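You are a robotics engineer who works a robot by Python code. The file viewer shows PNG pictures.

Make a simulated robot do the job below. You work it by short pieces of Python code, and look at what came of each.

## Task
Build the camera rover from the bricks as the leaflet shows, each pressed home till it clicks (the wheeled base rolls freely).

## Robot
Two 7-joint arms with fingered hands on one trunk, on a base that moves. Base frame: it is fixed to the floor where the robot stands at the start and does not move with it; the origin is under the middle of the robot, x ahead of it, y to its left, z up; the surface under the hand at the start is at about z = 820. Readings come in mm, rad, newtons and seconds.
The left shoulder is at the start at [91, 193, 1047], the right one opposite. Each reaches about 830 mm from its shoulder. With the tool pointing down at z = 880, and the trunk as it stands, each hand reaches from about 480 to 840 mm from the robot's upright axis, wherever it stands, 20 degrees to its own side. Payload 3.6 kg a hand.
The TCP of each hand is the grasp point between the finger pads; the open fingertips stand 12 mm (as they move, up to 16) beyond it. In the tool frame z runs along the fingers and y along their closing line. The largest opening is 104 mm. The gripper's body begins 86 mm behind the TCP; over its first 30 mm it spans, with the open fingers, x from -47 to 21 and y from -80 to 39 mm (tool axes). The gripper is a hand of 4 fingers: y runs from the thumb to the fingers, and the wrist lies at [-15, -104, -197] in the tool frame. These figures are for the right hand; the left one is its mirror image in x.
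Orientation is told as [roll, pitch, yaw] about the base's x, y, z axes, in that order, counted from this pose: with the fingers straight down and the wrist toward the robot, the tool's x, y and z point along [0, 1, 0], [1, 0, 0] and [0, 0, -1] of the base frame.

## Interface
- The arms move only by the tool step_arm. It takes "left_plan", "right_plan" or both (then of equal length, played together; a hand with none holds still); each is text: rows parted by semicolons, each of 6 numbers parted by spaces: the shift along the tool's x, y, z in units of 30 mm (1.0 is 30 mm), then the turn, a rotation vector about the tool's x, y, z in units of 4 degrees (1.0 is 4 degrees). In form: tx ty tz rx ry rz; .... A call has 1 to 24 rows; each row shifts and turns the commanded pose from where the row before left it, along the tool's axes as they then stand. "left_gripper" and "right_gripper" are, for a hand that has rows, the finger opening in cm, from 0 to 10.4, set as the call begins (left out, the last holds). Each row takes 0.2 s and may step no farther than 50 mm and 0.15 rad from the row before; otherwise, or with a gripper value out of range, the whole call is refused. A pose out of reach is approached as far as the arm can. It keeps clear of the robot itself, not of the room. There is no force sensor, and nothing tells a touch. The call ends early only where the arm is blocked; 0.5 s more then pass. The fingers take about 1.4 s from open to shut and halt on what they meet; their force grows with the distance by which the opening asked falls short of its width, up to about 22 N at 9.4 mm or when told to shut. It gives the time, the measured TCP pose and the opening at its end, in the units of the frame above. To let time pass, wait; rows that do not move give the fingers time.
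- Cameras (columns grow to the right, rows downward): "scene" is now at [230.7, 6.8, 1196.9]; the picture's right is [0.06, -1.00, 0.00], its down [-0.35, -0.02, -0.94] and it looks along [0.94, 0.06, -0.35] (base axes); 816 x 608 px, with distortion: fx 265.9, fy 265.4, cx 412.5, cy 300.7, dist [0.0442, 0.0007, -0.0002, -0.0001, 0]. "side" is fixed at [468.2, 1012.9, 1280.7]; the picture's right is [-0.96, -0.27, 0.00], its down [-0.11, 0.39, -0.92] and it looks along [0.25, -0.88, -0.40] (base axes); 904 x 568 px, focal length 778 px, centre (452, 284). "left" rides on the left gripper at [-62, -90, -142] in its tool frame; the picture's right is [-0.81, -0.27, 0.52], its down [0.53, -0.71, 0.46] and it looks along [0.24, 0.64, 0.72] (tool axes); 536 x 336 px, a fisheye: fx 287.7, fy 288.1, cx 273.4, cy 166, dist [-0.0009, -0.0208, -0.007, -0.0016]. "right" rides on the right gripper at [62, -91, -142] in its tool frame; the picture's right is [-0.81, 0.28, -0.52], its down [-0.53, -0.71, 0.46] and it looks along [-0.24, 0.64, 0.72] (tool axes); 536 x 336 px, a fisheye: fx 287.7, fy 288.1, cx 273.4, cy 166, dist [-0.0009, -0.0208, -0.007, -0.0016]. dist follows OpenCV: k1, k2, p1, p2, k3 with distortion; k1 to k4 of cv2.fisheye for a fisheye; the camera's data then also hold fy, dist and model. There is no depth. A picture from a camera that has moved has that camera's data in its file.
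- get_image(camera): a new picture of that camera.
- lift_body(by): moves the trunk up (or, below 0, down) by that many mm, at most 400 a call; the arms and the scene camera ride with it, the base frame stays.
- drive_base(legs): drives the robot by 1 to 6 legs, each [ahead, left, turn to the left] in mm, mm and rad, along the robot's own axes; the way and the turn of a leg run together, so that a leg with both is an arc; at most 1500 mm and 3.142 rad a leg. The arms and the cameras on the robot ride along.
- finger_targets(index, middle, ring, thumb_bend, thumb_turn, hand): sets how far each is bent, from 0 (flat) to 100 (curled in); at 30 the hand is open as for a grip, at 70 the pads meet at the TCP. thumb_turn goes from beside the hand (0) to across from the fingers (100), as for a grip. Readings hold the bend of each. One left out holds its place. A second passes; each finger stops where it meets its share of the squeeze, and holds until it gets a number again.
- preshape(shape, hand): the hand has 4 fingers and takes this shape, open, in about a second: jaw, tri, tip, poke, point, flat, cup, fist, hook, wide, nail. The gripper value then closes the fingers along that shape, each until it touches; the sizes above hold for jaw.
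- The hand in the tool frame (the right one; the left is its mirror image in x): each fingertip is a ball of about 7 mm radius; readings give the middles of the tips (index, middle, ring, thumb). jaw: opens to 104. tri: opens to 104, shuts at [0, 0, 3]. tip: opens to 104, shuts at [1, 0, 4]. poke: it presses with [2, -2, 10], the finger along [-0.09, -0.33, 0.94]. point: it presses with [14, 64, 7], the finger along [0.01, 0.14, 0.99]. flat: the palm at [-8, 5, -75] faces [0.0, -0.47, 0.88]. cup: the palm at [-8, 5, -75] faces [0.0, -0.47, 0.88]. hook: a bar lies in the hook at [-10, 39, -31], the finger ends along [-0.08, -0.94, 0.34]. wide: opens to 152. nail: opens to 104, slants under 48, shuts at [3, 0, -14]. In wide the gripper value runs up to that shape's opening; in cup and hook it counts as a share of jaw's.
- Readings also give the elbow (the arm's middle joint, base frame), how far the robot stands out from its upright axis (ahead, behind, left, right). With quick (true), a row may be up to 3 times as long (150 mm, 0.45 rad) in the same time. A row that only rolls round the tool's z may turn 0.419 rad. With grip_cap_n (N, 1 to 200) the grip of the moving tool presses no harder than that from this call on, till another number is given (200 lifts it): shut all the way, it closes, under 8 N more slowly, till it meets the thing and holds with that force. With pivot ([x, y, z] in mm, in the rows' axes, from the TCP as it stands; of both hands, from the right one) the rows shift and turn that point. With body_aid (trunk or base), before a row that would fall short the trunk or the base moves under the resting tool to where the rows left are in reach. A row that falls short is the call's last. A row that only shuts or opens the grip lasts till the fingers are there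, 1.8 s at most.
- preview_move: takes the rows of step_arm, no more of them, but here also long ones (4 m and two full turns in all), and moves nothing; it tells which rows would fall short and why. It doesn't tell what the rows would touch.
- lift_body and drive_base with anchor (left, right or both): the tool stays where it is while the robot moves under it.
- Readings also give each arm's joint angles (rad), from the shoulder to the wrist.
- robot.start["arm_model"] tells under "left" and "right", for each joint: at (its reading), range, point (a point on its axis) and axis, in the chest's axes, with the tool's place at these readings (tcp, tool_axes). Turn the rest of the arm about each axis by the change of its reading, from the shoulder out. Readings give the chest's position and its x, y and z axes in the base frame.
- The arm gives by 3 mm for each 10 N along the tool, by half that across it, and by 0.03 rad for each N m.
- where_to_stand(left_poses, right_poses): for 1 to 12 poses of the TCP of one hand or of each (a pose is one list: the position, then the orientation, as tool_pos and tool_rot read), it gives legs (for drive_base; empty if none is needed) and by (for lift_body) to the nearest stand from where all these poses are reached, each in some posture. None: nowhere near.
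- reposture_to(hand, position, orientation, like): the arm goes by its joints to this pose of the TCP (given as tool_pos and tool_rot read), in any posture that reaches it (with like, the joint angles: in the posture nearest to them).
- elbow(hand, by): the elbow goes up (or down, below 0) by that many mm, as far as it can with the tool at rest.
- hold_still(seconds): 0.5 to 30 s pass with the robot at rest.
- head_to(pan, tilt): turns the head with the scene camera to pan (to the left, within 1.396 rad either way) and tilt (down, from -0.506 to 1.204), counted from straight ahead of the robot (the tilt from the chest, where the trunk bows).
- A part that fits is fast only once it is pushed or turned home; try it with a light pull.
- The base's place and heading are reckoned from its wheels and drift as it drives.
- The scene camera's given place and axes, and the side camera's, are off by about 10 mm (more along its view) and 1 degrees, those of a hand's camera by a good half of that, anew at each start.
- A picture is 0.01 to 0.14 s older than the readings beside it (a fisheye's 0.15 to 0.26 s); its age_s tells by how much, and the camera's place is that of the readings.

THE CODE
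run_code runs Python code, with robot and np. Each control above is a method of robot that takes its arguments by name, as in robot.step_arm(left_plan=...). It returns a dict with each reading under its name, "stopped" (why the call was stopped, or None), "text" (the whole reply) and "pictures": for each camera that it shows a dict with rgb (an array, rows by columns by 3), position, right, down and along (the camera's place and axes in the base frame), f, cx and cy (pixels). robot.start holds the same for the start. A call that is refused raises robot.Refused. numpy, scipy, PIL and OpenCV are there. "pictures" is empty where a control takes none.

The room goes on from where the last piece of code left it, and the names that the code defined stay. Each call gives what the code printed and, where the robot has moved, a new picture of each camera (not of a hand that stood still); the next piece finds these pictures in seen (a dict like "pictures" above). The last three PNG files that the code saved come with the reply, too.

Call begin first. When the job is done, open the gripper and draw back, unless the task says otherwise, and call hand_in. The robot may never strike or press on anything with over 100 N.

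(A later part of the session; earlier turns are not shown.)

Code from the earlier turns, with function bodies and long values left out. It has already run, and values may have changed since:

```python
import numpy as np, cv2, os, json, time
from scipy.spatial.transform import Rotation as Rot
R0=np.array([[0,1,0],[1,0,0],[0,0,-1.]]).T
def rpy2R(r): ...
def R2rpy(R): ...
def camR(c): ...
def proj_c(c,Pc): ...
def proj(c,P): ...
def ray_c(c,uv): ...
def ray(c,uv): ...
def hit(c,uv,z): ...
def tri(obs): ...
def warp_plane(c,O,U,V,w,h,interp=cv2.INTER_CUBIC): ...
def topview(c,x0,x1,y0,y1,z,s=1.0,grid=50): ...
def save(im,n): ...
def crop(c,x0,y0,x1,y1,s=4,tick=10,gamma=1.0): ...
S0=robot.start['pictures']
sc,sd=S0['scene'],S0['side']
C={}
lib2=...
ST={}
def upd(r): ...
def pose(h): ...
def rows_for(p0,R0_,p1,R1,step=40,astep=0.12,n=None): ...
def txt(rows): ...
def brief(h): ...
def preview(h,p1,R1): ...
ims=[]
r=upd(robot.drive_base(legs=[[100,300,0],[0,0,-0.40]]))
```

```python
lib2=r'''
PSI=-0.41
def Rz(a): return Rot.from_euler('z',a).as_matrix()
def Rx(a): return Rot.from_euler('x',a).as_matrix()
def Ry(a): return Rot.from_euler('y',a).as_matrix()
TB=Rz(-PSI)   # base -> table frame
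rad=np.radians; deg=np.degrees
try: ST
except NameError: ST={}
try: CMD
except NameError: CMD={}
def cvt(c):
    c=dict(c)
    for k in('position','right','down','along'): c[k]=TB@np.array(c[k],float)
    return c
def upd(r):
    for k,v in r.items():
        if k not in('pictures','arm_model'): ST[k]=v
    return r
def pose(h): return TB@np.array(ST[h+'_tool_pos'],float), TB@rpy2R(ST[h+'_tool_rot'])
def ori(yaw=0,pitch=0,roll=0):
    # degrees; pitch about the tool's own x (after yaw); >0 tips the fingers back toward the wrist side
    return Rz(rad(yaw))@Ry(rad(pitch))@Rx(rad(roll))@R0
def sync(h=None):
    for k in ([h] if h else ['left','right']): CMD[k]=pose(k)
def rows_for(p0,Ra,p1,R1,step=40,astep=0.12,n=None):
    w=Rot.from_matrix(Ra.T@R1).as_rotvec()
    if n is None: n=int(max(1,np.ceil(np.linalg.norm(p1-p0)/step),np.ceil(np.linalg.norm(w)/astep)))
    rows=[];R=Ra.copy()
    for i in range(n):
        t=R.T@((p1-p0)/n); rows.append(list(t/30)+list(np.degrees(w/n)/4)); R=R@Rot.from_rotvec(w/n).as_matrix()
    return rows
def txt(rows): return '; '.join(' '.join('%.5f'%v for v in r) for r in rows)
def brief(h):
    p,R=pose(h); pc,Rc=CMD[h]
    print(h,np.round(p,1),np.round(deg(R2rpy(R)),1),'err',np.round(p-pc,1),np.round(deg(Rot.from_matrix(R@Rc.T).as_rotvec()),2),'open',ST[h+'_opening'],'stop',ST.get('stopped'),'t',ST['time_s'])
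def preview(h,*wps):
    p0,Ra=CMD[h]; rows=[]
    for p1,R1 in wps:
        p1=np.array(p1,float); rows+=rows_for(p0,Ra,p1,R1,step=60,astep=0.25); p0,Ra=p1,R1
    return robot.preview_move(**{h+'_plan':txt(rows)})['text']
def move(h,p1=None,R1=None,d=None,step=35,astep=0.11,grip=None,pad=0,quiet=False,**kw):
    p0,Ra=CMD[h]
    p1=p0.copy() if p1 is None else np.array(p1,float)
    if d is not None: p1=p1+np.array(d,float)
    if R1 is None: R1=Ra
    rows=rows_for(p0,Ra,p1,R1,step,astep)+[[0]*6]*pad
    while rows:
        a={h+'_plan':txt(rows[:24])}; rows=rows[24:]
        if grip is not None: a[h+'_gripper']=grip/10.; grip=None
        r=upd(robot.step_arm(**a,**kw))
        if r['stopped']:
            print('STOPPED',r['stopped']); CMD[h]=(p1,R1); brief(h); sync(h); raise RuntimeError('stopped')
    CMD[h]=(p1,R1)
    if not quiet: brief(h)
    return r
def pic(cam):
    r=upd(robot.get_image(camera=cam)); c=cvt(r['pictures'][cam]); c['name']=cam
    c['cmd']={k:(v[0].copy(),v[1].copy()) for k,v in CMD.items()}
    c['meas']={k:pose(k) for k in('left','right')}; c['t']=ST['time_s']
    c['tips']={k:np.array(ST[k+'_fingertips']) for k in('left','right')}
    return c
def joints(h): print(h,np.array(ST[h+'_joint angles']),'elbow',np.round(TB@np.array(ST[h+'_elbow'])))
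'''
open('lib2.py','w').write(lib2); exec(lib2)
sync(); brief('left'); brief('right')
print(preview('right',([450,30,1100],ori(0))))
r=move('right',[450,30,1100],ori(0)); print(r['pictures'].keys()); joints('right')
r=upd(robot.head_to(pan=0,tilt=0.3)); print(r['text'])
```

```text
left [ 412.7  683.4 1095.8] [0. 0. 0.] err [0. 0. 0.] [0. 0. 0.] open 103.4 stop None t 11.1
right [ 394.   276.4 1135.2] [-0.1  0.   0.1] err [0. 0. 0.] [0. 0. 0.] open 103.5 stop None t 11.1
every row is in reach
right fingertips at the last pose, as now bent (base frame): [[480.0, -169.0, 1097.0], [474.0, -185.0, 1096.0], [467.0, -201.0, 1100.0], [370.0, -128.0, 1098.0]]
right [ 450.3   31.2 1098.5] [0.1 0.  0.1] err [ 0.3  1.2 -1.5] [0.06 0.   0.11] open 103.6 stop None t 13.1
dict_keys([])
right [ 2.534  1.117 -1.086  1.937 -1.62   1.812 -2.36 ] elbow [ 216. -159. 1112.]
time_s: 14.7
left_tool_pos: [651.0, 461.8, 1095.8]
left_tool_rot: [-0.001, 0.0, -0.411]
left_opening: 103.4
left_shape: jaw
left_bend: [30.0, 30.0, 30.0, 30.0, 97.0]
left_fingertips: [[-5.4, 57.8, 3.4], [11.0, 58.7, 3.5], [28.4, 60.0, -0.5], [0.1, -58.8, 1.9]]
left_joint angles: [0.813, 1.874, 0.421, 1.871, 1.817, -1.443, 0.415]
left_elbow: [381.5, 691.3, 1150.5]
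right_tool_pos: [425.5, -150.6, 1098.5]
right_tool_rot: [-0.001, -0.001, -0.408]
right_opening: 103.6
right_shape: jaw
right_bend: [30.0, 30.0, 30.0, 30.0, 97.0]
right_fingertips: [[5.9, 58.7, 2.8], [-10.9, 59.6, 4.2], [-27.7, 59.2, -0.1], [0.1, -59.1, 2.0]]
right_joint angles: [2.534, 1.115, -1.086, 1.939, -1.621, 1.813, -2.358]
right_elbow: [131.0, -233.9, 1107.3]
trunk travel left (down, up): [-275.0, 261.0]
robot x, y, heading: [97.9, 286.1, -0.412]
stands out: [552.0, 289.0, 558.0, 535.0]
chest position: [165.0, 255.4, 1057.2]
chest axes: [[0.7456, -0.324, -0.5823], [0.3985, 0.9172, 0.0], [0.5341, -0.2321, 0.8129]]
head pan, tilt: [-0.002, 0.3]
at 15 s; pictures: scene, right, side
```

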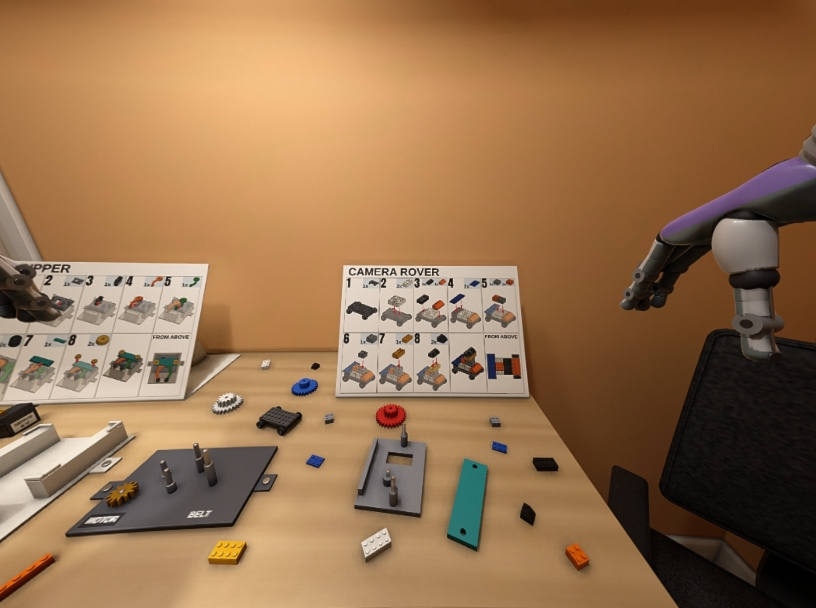

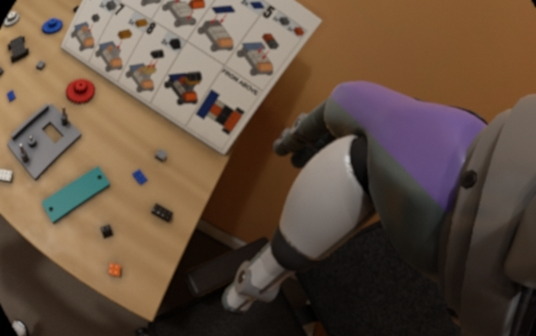

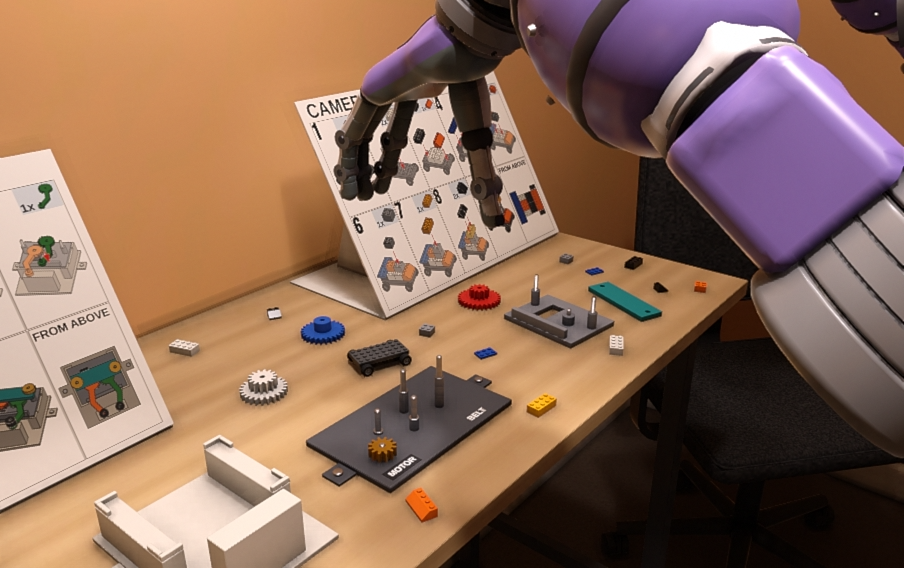

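```python
rowsim=[];rowsl=[]
for sh in ['tip','nail','tri']:
    r=upd(robot.preshape(shape=sh,hand='left'))
    print(sh,'open',r['left_opening'],r['left_bend'],r['left_fingertips'])
    a=[];b=[]
    for g in [40,32,16,0]:
        r=move('left',grip=g,quiet=True,pad=2)
        print('  ',g,r['left_opening'],r['left_bend'],r['left_fingertips'],r['time_s'])
        if g in(32,16,0):
            a.append(crop(pic('side'),330,60,530,260,2,0)); b.append(crop(pic('left'),170,110,370,310,2,0))
    rowsim.append(np.hstack(a)); rowsl.append(np.hstack(b))
save(np.vstack(rowsim),'a.png'); save(np.vstack(rowsl),'b.png')
```

```text
tip open 103.2 [31.0, 92.0, 93.0, 30.0, 97.0] [[-1.0, 57.8, 3.8], [9.3, -3.6, -45.5], [25.2, -8.0, -50.4], [0.1, -58.8, 1.9]]
   40 38.6 [54.0, 93.0, 95.0, 55.0, 100.0] [[-0.2, 26.8, 2.8], [9.1, -4.7, -46.9], [25.6, -6.9, -55.2], [0.2, -27.4, 3.0]] 17.5
   32 29.0 [57.0, 93.0, 95.0, 59.0, 100.0] [[0.2, 22.4, 4.4], [9.1, -4.7, -46.9], [24.7, -6.9, -56.0], [-0.3, -24.4, 3.5]] 18.7
   16 13.7 [63.0, 93.0, 95.0, 65.0, 100.0] [[-1.3, 15.4, 4.0], [9.1, -4.7, -46.9], [25.0, -6.8, -54.9], [-0.4, -14.9, 3.7]] 19.9
   0 0.0 [70.0, 96.0, 98.0, 71.0, 100.0] [[-2.7, 1.8, 3.9], [9.0, -3.6, -52.8], [25.9, -7.1, -60.1], [2.9, -4.9, 2.2]] 21.4
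nail open 96.7 [32.0, 94.0, 95.0, 32.0, 98.0] [[-0.1, 56.2, 3.1], [8.7, -3.8, -49.3], [24.9, -6.7, -56.2], [-0.2, -53.8, 3.0]]
   40 40.2 [64.0, 93.0, 95.0, 43.0, 100.0] [[-1.0, 26.2, -13.5], [9.7, -3.7, -46.4], [25.0, -7.0, -54.8], [0.0, -28.5, -15.3]] 24.3
   32 31.8 [70.0, 93.0, 95.0, 50.0, 100.0] [[-2.0, 22.8, -13.7], [9.0, -4.1, -47.4], [25.0, -7.0, -54.8], [-2.2, -23.2, -15.5]] 25.5
   16 15.0 [73.0, 93.0, 95.0, 50.0, 100.0] [[-3.1, 15.0, -13.2], [9.0, -4.1, -47.4], [25.0, -7.0, -54.8], [-1.8, -15.9, -15.5]] 26.9
   0 0.0 [77.0, 96.0, 97.0, 51.0, 100.0] [[-4.3, 2.8, -14.4], [9.0, -3.9, -50.7], [24.9, -6.7, -59.0], [-1.7, -7.4, -14.8]] 28.6
tri open 96.3 [32.0, 34.0, 95.0, 19.0, 99.0] [[-7.7, 57.0, 3.3], [11.0, 53.2, 4.5], [25.1, -6.9, -56.1], [-1.8, -57.4, 1.8]]
   40 38.6 [55.0, 55.0, 95.0, 56.0, 100.0] [[-7.9, 26.1, 3.4], [9.4, 27.4, 4.2], [24.1, -6.8, -55.0], [-1.2, -28.4, 4.0]] 31.7
   32 31.3 [57.0, 57.0, 95.0, 57.0, 100.0] [[-8.1, 22.7, 3.6], [9.5, 23.3, 3.9], [24.1, -6.8, -55.0], [-0.2, -24.8, 3.5]] 32.8
   16 17.2 [64.0, 64.0, 95.0, 64.0, 100.0] [[-8.3, 15.4, 3.4], [9.1, 15.5, 3.8], [24.1, -6.8, -55.0], [-0.1, -16.2, 4.0]] 34.5
   0 0.0 [70.0, 72.0, 99.0, 70.0, 100.0] [[-9.5, 4.6, 4.1], [9.7, 0.1, 2.4], [25.0, -7.3, -61.1], [0.0, 1.1, 1.6]] 36.2
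at 36 s; pictures: scene, left, side, a.png, b.png
```

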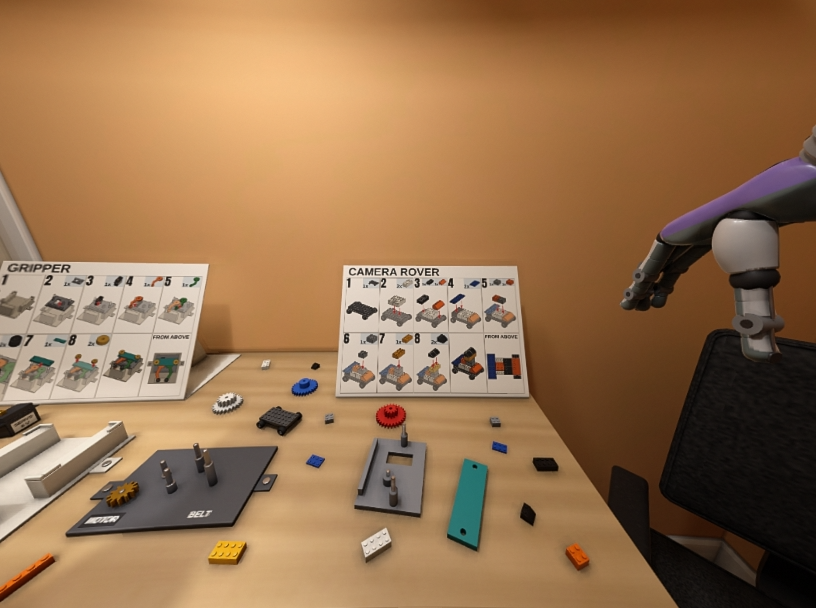

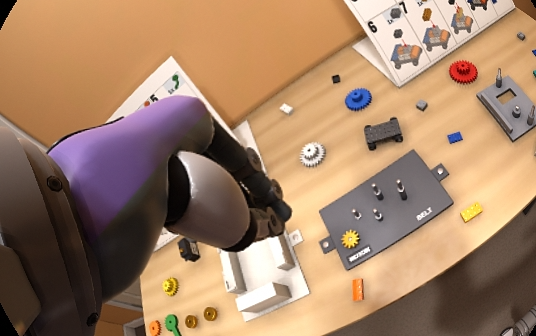

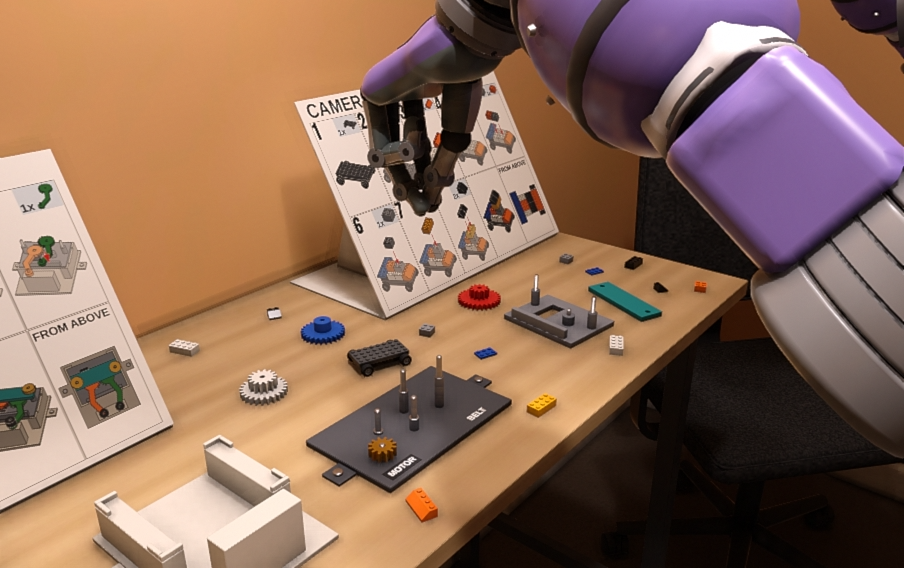

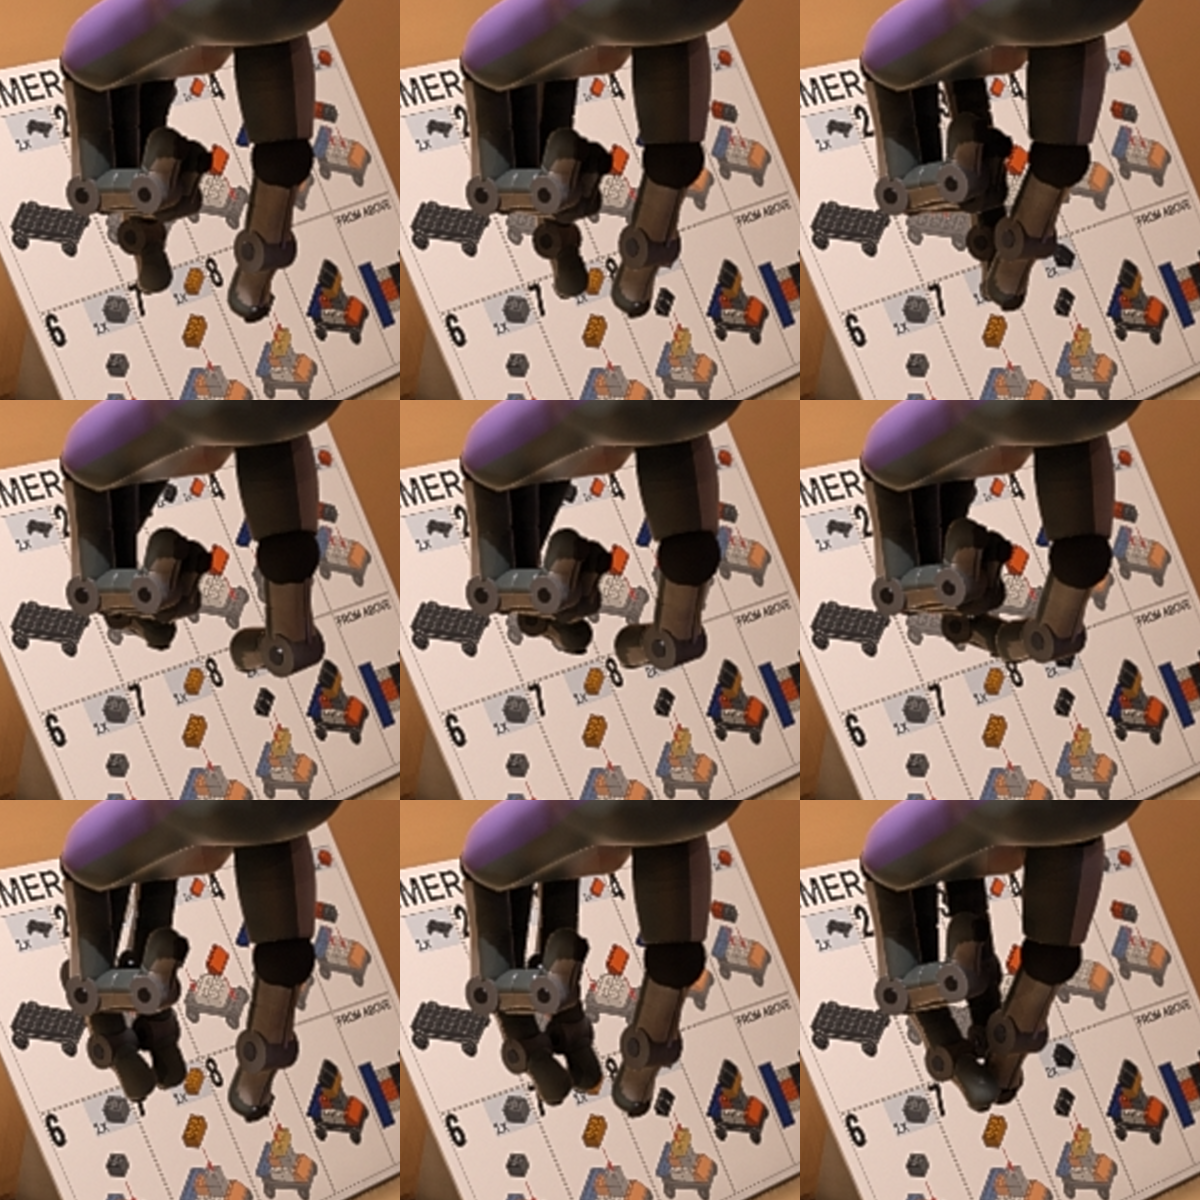

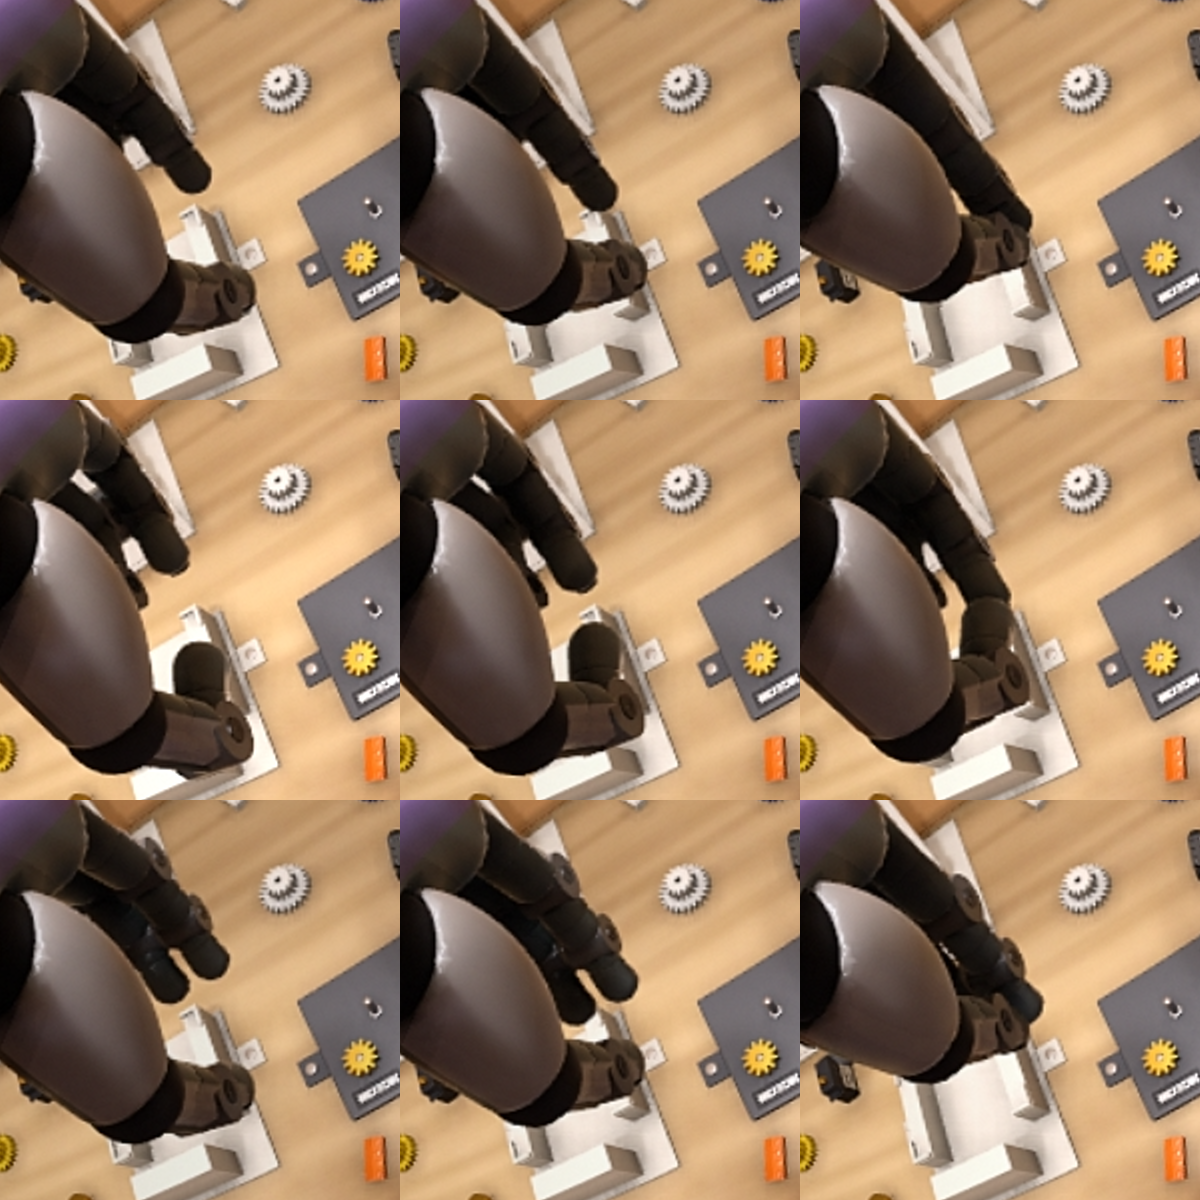

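```python
r=upd(robot.preshape(shape='fist',hand='left')); print(r['left_fingertips'])
s=pic('scene')
CT={}
sdT=cvt(S0['side']); sc0=cvt(S0['scene'])
for n,a,b in [('TL',(343.5,265.5),(295,102)),('TR',(517,265.5),(491,64)),('BR',(529,396.5),(559,232)),('BL',(335,396),(386,318))]:
    CT[n],e=tri([(s,a),(sdT,b)]); print(n,CT[n],e)
CAMT={'left':(np.array([-62,-90,-142.]),np.array([[-0.81,-0.27,0.52],[0.53,-0.71,0.46],[0.24,0.64,0.72]]).T),
      'right':(np.array([62,-91,-142.]),np.array([[-0.81,0.28,-0.52],[-0.53,-0.71,0.46],[-0.24,0.64,0.72]]).T)}
for h in ['left','right']:
    c=S0[h]; p=np.array(robot.start[h+'_tool_pos']); R=rpy2R(robot.start[h+'_tool_rot'])
    print(h,R.T@(c['position']-p)); print((R.T@camR(c)).T)
    CAMT[h]=(CAMT[h][0],R.T@camR(c))
K={h:{k:S0[h][k] for k in('f','fy','cx','cy','dist','model')} for h in('left','right')}
def lookpose(h,P,R,uv,D):
    d=R@CAMT[h][1]@ray_c(K[h],uv)[0]
    return np.array(P,float)-D*d-R@CAMT[h][0]
def leafpt(a,b): # a from left 0..1, b from top 0..1
    return (1-b)*((1-a)*CT['TL']+a*CT['TR'])+b*((1-a)*CT['BL']+a*CT['BR'])
nL=np.cross(CT['TR']-CT['TL'],CT['BL']-CT['TL']); nL/=np.linalg.norm(nL); nL*=-np.sign(nL[0]); print(nL)
box=np.array([[x,y,z] for x in(-28,47) for y in(-52,41) for z in(-129,-12)])
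for yaw,pitch in[(0,-20),(15,-20),(15,-30),(30,-30)]:
  for a,b in[(0.3,0.35),(0.7,0.35),(0.3,0.78),(0.75,0.78)]:
    R=ori(yaw,pitch); p=lookpose('left',leafpt(a,b),R,(380,170),200)
    B=p+box@R.T
    print(yaw,pitch,a,b,np.round(p),'clear',round(((B-CT['TL'])@nL).min()),'zmin',round(B[:,2].min()))
```

```text
[[-5.2, -7.2, -55.3], [9.9, -8.2, -55.0], [24.5, -10.5, -57.3], [-21.7, 21.4, -20.6]]
TL [ 826.198  461.145 1094.356] [array([-0. ,  0.4]), array([-0.1, -0.7])]
TR [ 807.339   64.224 1099.322] [array([ 0.1, -0.5]), array([0. , 0.7])]
BR [664.899  64.494 848.68 ] [array([0.8, 3.9]), array([-2.2, -3.9])]
BL [680.009 462.206 836.924] [array([-0.3,  4.2]), array([-2.9, -5.4])]
left [ -63.552  -90.506 -142.446]
[[-0.81  -0.274  0.519]
 [ 0.534 -0.711  0.457]
 [ 0.244  0.647  0.722]]
right [  61.109  -90.661 -142.2  ]
[[-0.81   0.275 -0.517]
 [-0.533 -0.713  0.456]
 [-0.243  0.645  0.724]]
[-0.869  0.047  0.493]
0 -20 0.3 0.35 [ 751.  416. 1033.] clear 14 zmin 1027
0 -20 0.7 0.35 [ 744.  257. 1036.] clear 14 zmin 1029
0 -20 0.3 0.78 [688. 416. 923.] clear 14 zmin 917
0 -20 0.75 0.78 [681. 238. 928.] clear 14 zmin 921
15 -20 0.3 0.35 [ 732.  409. 1033.] clear 25 zmin 1027
15 -20 0.7 0.35 [ 725.  250. 1036.] clear 25 zmin 1029
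15 -20 0.3 0.78 [670. 409. 923.] clear 25 zmin 917
15 -20 0.75 0.78 [663. 230. 928.] clear 25 zmin 921
15 -30 0.3 0.35 [ 728.  408. 1029.] clear 34 zmin 1014
15 -30 0.7 0.35 [ 721.  249. 1032.] clear 34 zmin 1017
15 -30 0.3 0.78 [666. 408. 920.] clear 34 zmin 904
15 -30 0.75 0.78 [659. 229. 924.] clear 34 zmin 909
30 -30 0.3 0.35 [ 713.  395. 1029.] clear 44 zmin 1014
30 -30 0.7 0.35 [ 706.  236. 1032.] clear 44 zmin 1017
30 -30 0.3 0.78 [650. 395. 920.] clear 44 zmin 904
30 -30 0.75 0.78 [643. 216. 924.] clear 44 zmin 909
at 38 s; pictures: scene, side
```

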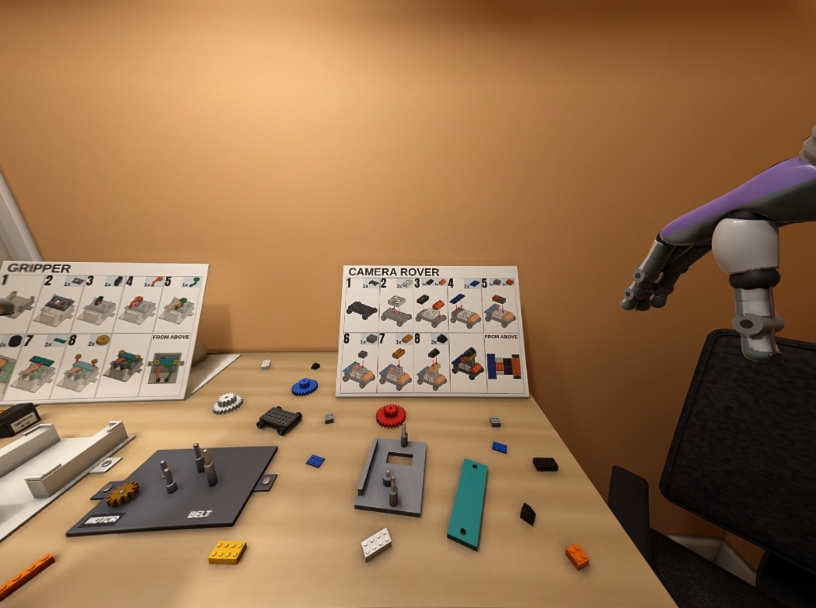

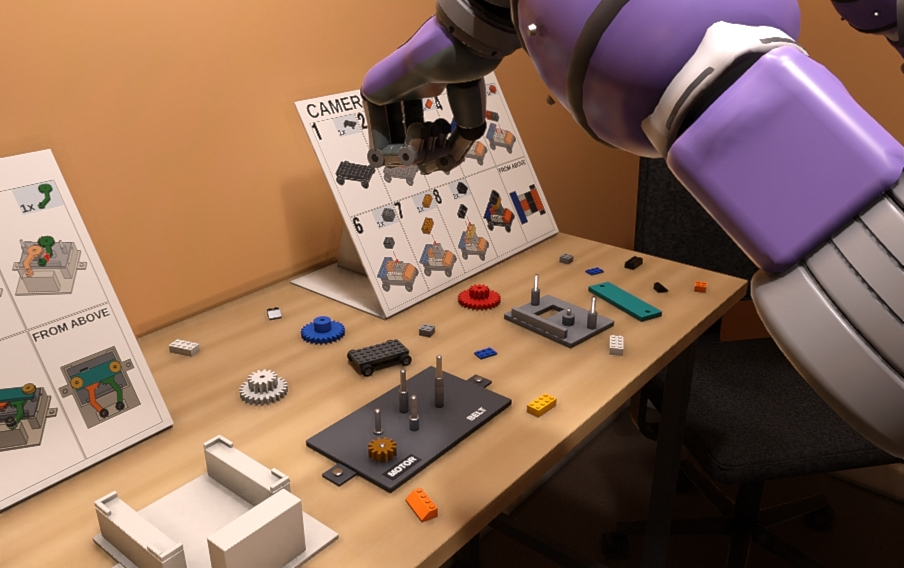

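```python
R=ori(10,-30); p=lookpose('left',leafpt(0.3,0.35),R,(380,170),240); print(p)
print(preview('left',([600,520,1080],R),(p,R)))
move('left',[600,520,1080],R); LP=[pic('left')]
move('left',p,R); joints('left'); LP.append(pic('left'))
def leafview(c,s=3):
    O=CT['TL']; U=(CT['TR']-CT['TL']); U/=np.linalg.norm(U); V=np.cross(U,nL); V*=-np.sign(V[2])
    return warp_plane(c,O-15*U-15*V,U/s,V/s,int(450*s),int(330*s))
save(leafview(LP[-1]),'a.png')
```

```text
[ 699.601  407.288 1049.508]
left hand would fall short: row 8 (row 8: joint 2 at its end (1 is at the shoulder); short by 26.0 mm and 0.0 rad; another posture of the arm reaches the last pose; with body_aid the robot looks for a place from which the rows are in reach)
left fingertips at the last pose, as now bent (base frame): [[770.0, 98.0, 1094.0], [773.0, 112.0, 1093.0], [773.0, 128.0, 1094.0], [808.0, 73.0, 1078.0]]
left [ 600.1  516.  1078.6] [  0.1 -29.9  10. ] err [ 0.1 -4.  -1.4] [0.08 0.11 0.03] open 0.0 stop None t 39.9
left [ 683.6  425.3 1053.3] [  0.1 -30.   10.2] err [-16.   18.1   3.8] [ 0.1  -0.01  0.26] open 0.0 stop None t 41.5
left [-0.627  2.564  1.522  1.618  0.731 -1.306  1.323] elbow [ 326.  640. 1130.]
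at 42 s; pictures: scene, left, side, a.png
```

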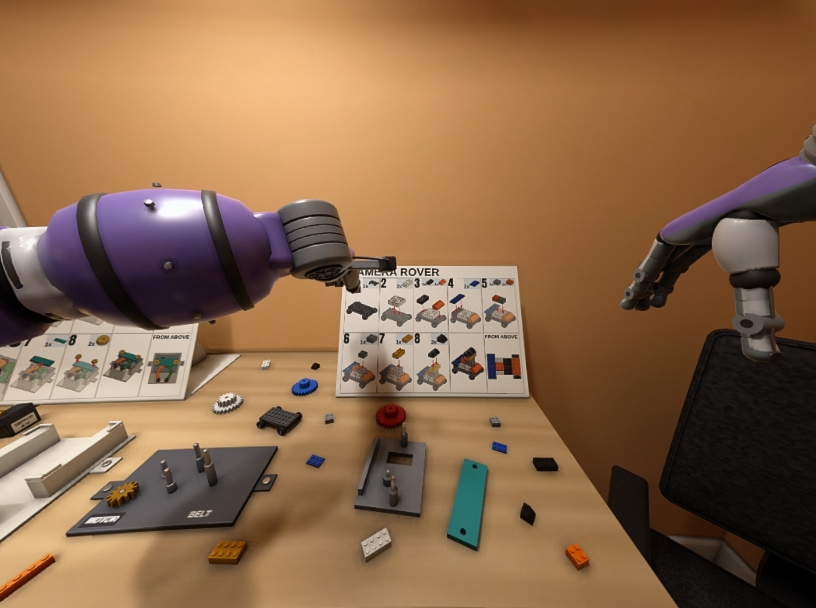

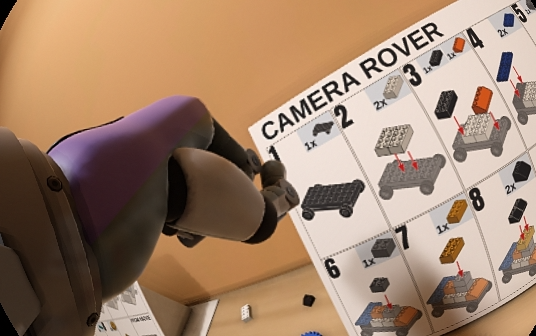

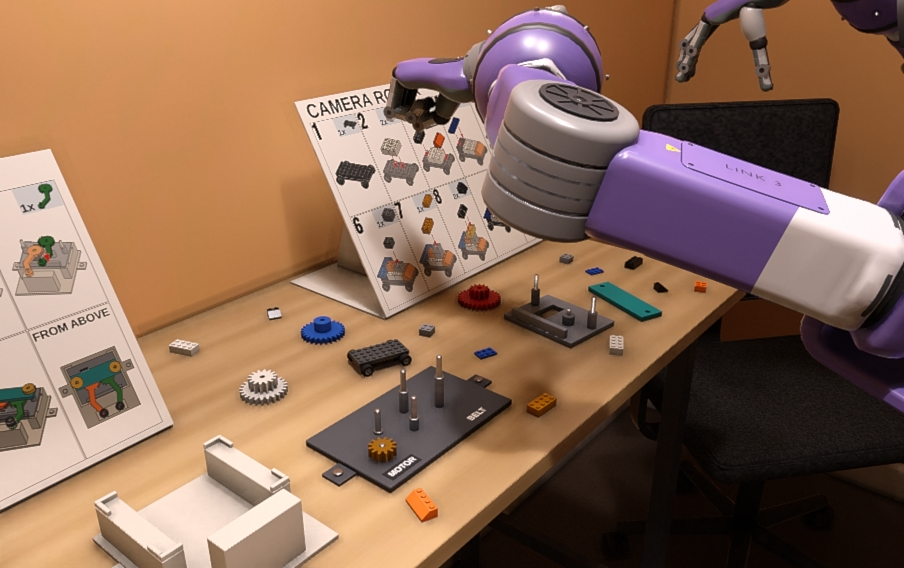

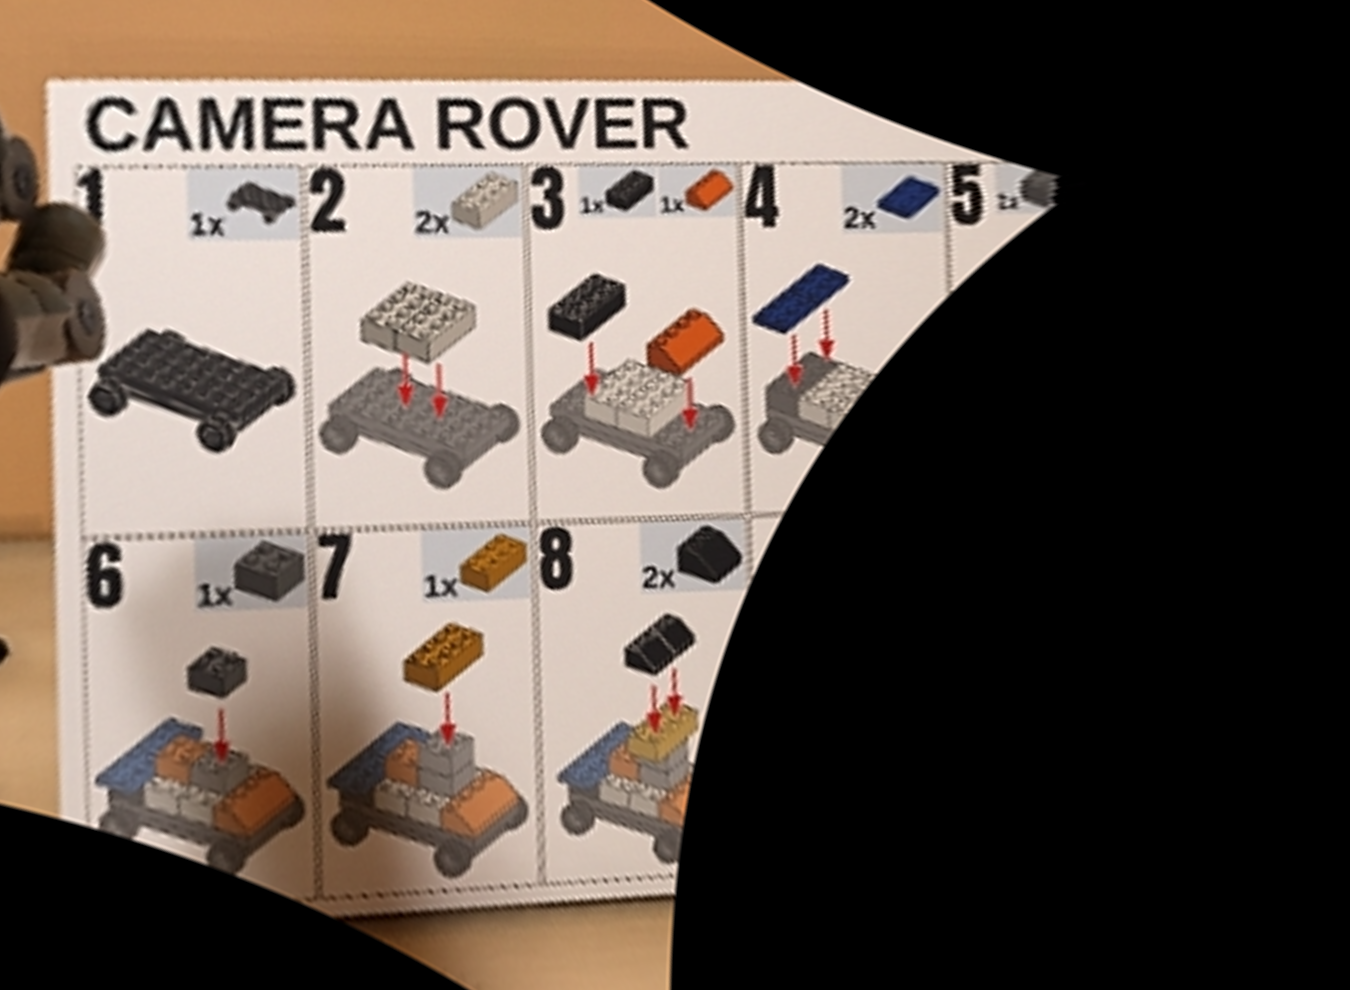

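```python
print(ST['text'][:300])
lib3=r'''
from scipy.optimize import least_squares
AM=robot.start['arm_model']
def chest():
    A=np.array(ST['chest axes'],float).T; u,s,vt=np.linalg.svd(A)
    return TB@np.array(ST['chest position'],float), TB@(u@vt)
def fk(h,q,ch=None,full=False):
    m=AM[h]; R=np.eye(3); t=np.zeros(3); pts=[];axs=[]
    for i in range(7):
        a=np.array(m['axis'][i]); a=a/np.linalg.norm(a); p=np.array(m['point'][i])
        pts.append(R@p+t); axs.append(R@a)
        Ri=Rot.from_rotvec(a*(q[i]-m['at'][i])).as_matrix()
        t=R@(p-Ri@p)+t; R=R@Ri
    A=np.array(m['tool_axes']).T
    cp,cR=ch or chest()
    P=cp+cR@(R@np.array(m['tcp'])+t); RR=cR@R@A
    if full: return P,RR,cp+np.array(pts)@cR.T,np.array(axs)@cR.T
    return P,RR
def ik(h,p,R,q0,ch=None,w=0.02,it=60):
    ch=ch or chest(); rg=np.array(AM[h]['range']); q=np.array(q0,float).copy()
    for k in range(it):
        P,RR,pts,axs=fk(h,q,ch,True)
        e=np.r_[(p-P)/300,Rot.from_matrix(R@RR.T).as_rotvec()]
        if np.linalg.norm(e)<1e-4: break
        J=np.vstack([np.cross(axs,P-pts).T/300,axs.T])
        dq=J.T@np.linalg.solve(J@J.T+w*w*np.eye(6),e)
        at=((q<=rg[:,0]+1e-6)&(dq<0))|((q>=rg[:,1]-1e-6)&(dq>0))
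        if at.any():
            J[:,at]=0; dq=J.T@np.linalg.solve(J@J.T+w*w*np.eye(6),e)
        n=np.abs(dq).max()
        if n>0.4: dq*=0.4/n
        q=np.clip(q+dq,rg[:,0],rg[:,1])
    return q,np.linalg.norm(e)
def margin(h,q):
    rg=np.array(AM[h]['range']); return np.minimum(q-rg[:,0],rg[:,1]-q).min()
def sols(h,p,R,ch=None,n=30,seed=0):
    ch=ch or chest(); rs=np.random.RandomState(seed); rg=np.array(AM[h]['range']); out=[]
    for i in range(n):
        q0=rg[:,0]+(rg[:,1]-rg[:,0])*(0.15+0.7*rs.rand(7))
        q,e=ik(h,np.array(p,float),R,q0,ch)
        if e<1e-3: out.append((margin(h,q),q,fk(h,q,ch,True)[2][3]))
    out.sort(key=lambda x:-x[0]); return out
def qnow(h): return np.array(ST[h+'_joint angles'])
def repost(h,p,R,like=None):
    a=dict(hand=h,position=[float(x) for x in TB.T@np.array(p,float)],orientation=[float(x) for x in R2rpy(TB.T@R)])
    if like is not None: a['like']=[float(x) for x in like]
    r=upd(robot.reposture_to(**a)); CMD[h]=(np.array(p,float),R); brief(h); joints(h); return r
'''
open('lib3.py','w').write(lib3); exec(lib3)
sync('left')
for h in('left','right'):
    P,RR=fk(h,qnow(h)); print(P-pose(h)[0],deg(Rot.from_matrix(RR@pose(h)[1].T).as_rotvec()))
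print(chest())
R=ori(10,-30)
for a,b in[(0.3,0.35),(0.75,0.35),(0.75,0.78)]:
    p=lookpose('left',leafpt(a,b),R,(380,170),205); print(p)
    for m,q,e in sols('left',p,R)[:6]: print('  ',round(m,2),q,np.round(e))
```

```text
taken
[ 1.827 -1.523 -1.141] [-0.003  0.062  0.007]
[ 1.863 -1.16  -0.061] [-0.118 -0.025 -0.056]
(array([  50.784,  299.353, 1055.4  ]), array([[ 0.813, -0.   ,  0.582],
       [ 0.   ,  1.   , -0.   ],
       [-0.582,  0.   ,  0.813]]))
[ 729.654  410.495 1031.858]
   0.57 [ 1.951  0.289 -0.791  1.406  0.206 -1.435  0.792] [368. 561. 991.]
   0.55 [ 1.877  0.206 -0.635  1.406  0.091 -1.452  0.674] [368. 539. 970.]
   0.55 [ 1.862  0.186 -0.601  1.406  0.064 -1.455  0.648] [368. 534. 966.]
   0.55 [ 1.839  0.151 -0.544  1.406  0.019 -1.456  0.602] [367. 524. 960.]
   0.35 [ 1.752 -0.055 -0.258  1.406 -0.218 -1.433  0.361] [361. 468. 937.]
   0.32 [ 1.745 -0.085 -0.219  1.406 -0.251 -1.425  0.328] [359. 459. 935.]
[ 721.758  231.756 1035.163]
   0.24 [ 2.342 -0.05  -1.418  1.007 -2.623  1.362 -1.889] [ 373.  447. 1094.]
   0.23 [ 2.072 -0.173 -0.873  1.008  0.008 -1.446  0.941] [ 371.  416. 1026.]
   0.16 [ 1.998 -0.245 -0.692  1.008 -0.169 -1.437  0.83 ] [ 364.  398. 1008.]
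   0.15 [ 1.992 -0.252 -0.678  1.008 -0.183 -1.436  0.821] [ 363.  397. 1007.]
   0.06 [ 1.931 -0.342 -0.49   1.007  2.774  1.403 -2.433] [353. 375. 994.]
   0.04 [ 1.919 -0.362 -0.45   1.008 -0.406 -1.395  0.684] [351. 370. 992.]
[660.106 231.957 926.657]
   0.33 [ 1.733 -0.068 -0.951  1.435 -0.174 -1.593  1.033] [352. 447. 922.]
   0.24 [ 1.624 -0.16  -0.789  1.435 -0.34  -1.554  0.884] [335. 422. 897.]
   0.12 [ 1.589 -0.197 -0.734  1.434  2.745  1.533 -2.308] [328. 412. 890.]
   0.09 [ 1.5   -0.307 -0.584  1.435 -0.549 -1.465  0.699] [308. 382. 876.]
   0.06 [ 1.477 -0.341 -0.542  1.435 -0.592 -1.442  0.662] [302. 373. 873.]
   0.05 [ 1.474 -0.347 -0.535  1.435 -0.598 -1.438  0.656] [301. 372. 873.]
at 42 s; pictures: none, as the robot has not moved
```

```python
move('left',[560,560,1060],ori(0,-20)); joints('left')
r=upd(robot.lift_body(by=130)); print(r['text']); sync(); brief('left'); brief('right'); print(chest())
```

```text
left [ 558.4  562.7 1060.2] [ -0.2 -20.1  -0.1] err [-1.6  2.7  0.2] [-0.22 -0.05 -0.14] open 0.0 stop None t 43.3
left [-0.527  1.965  1.614  1.998  1.157 -1.225  0.89 ] elbow [ 200.  770. 1110.]
time_s: 45.4
left_tool_pos: [736.5, 293.3, 1188.6]
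left_tool_rot: [-0.003, -0.349, -0.413]
left_opening: 0.0
left_shape: fist
left_bend: [100.0, 100.0, 100.0, 85.0, 85.0]
left_fingertips: [[-5.0, -6.1, -56.9], [9.7, -6.9, -57.5], [25.7, -9.0, -62.9], [-19.4, 17.7, -19.2]]
left_joint angles: [-0.049, 2.143, 0.801, 1.904, 1.312, -0.873, 0.993]
left_elbow: [437.5, 617.8, 1321.8]
right_tool_pos: [423.4, -151.6, 1229.6]
right_tool_rot: [0.001, 0.001, -0.41]
right_opening: 103.6
right_shape: jaw
right_bend: [30.0, 30.0, 30.0, 30.0, 97.0]
right_fingertips: [[5.9, 58.7, 2.8], [-10.9, 59.6, 4.2], [-27.7, 59.2, -0.1], [0.1, -59.1, 2.0]]
right_joint angles: [2.178, 1.002, -0.812, 1.862, -1.756, 1.934, -2.417]
right_elbow: [150.6, -222.5, 1216.2]
trunk travel left (down, up): [-405.0, 131.0]
robot x, y, heading: [98.0, 286.1, -0.412]
stands out: [605.0, 260.0, 521.0, 521.0]
chest position: [144.5, 265.0, 1181.6]
chest axes: [[0.8113, -0.3525, -0.4665], [0.3985, 0.9172, -0.0001], [0.4279, -0.1858, 0.8845]]
head pan, tilt: [-0.002, 0.3]
left [ 558.5  562.6 1188.6] [ -0.2 -20.   -0.2] err [0. 0. 0.] [0. 0. 0.] open 0.0 stop None t 45.4
right [ 448.7   29.7 1229.6] [ 0.1  0.1 -0. ] err [0. 0. 0.] [0. 0. 0.] open 103.6 stop None t 45.4
(array([  26.892,  300.636, 1181.6  ]), array([[ 0.885, -0.   ,  0.466],
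       [ 0.   ,  1.   ,  0.   ],
       [-0.466, -0.   ,  0.885]]))
at 45 s; pictures: scene, right, left, side
```

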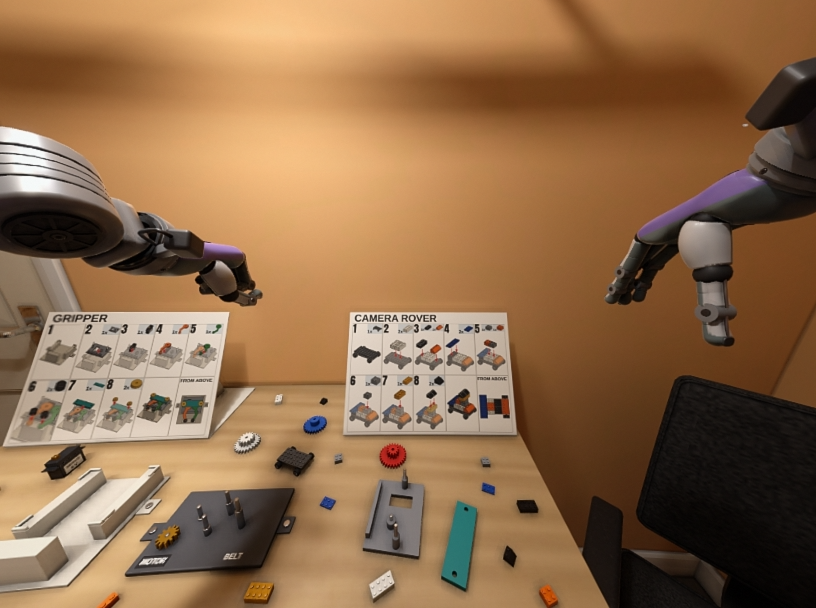

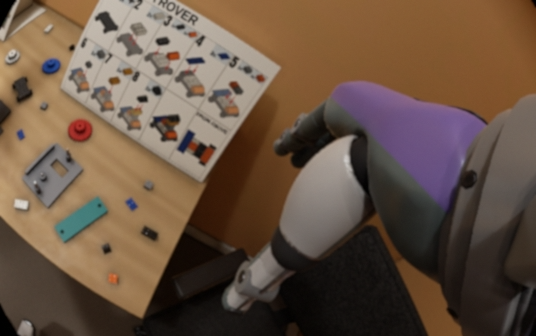

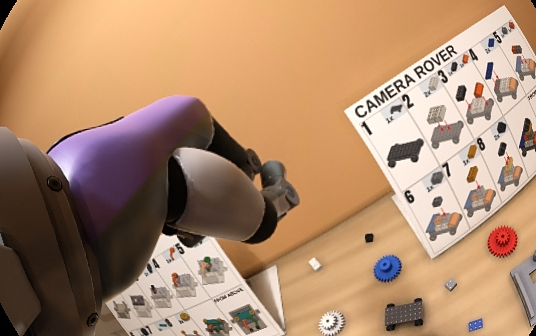

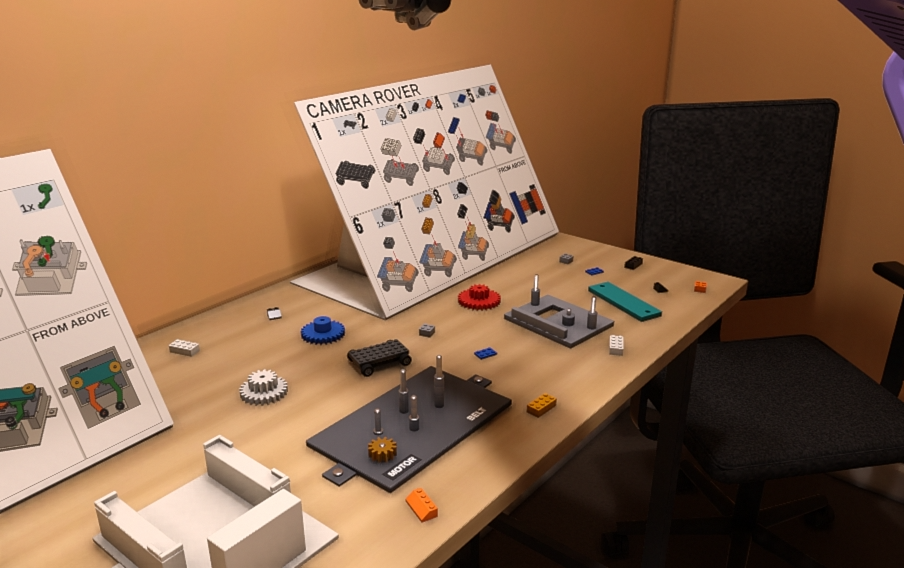

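```python
r=upd(robot.elbow(hand='left',by=-230)); print(r['text'][:200]); brief('left'); joints('left')
LP.append(pic('left'))
save(np.vstack([crop(LP[1],230,0,536,336,2.5,20)]),'a.png')
save(np.vstack([crop(LP[2],330,0,536,290,3,20)]),'b.png')
save(np.vstack([crop(LP[0],230,0,536,336,2.5,20)]),'c.png')
```

```text
time_s: 47.7
left_tool_pos: [737.5, 292.6, 1188.8]
left_tool_rot: [-0.002, -0.349, -0.409]
left_opening: 0.0
left_shape: fist
left_bend: [100.0, 100.0, 100.0, 85.0, 85.0]
left_fingertips: [[-5.0, -6.1
left [ 559.7  562.3 1188.8] [ -0.1 -20.    0.1] err [ 1.2 -0.2  0.2] [ 0.05 -0.    0.25] open 0.0 stop None t 47.7
left [-1.098  2.103  2.196  1.895  1.042 -1.433  0.737] elbow [ 223.  752. 1178.]
at 48 s; pictures: scene, side, a.png, b.png, c.png
```

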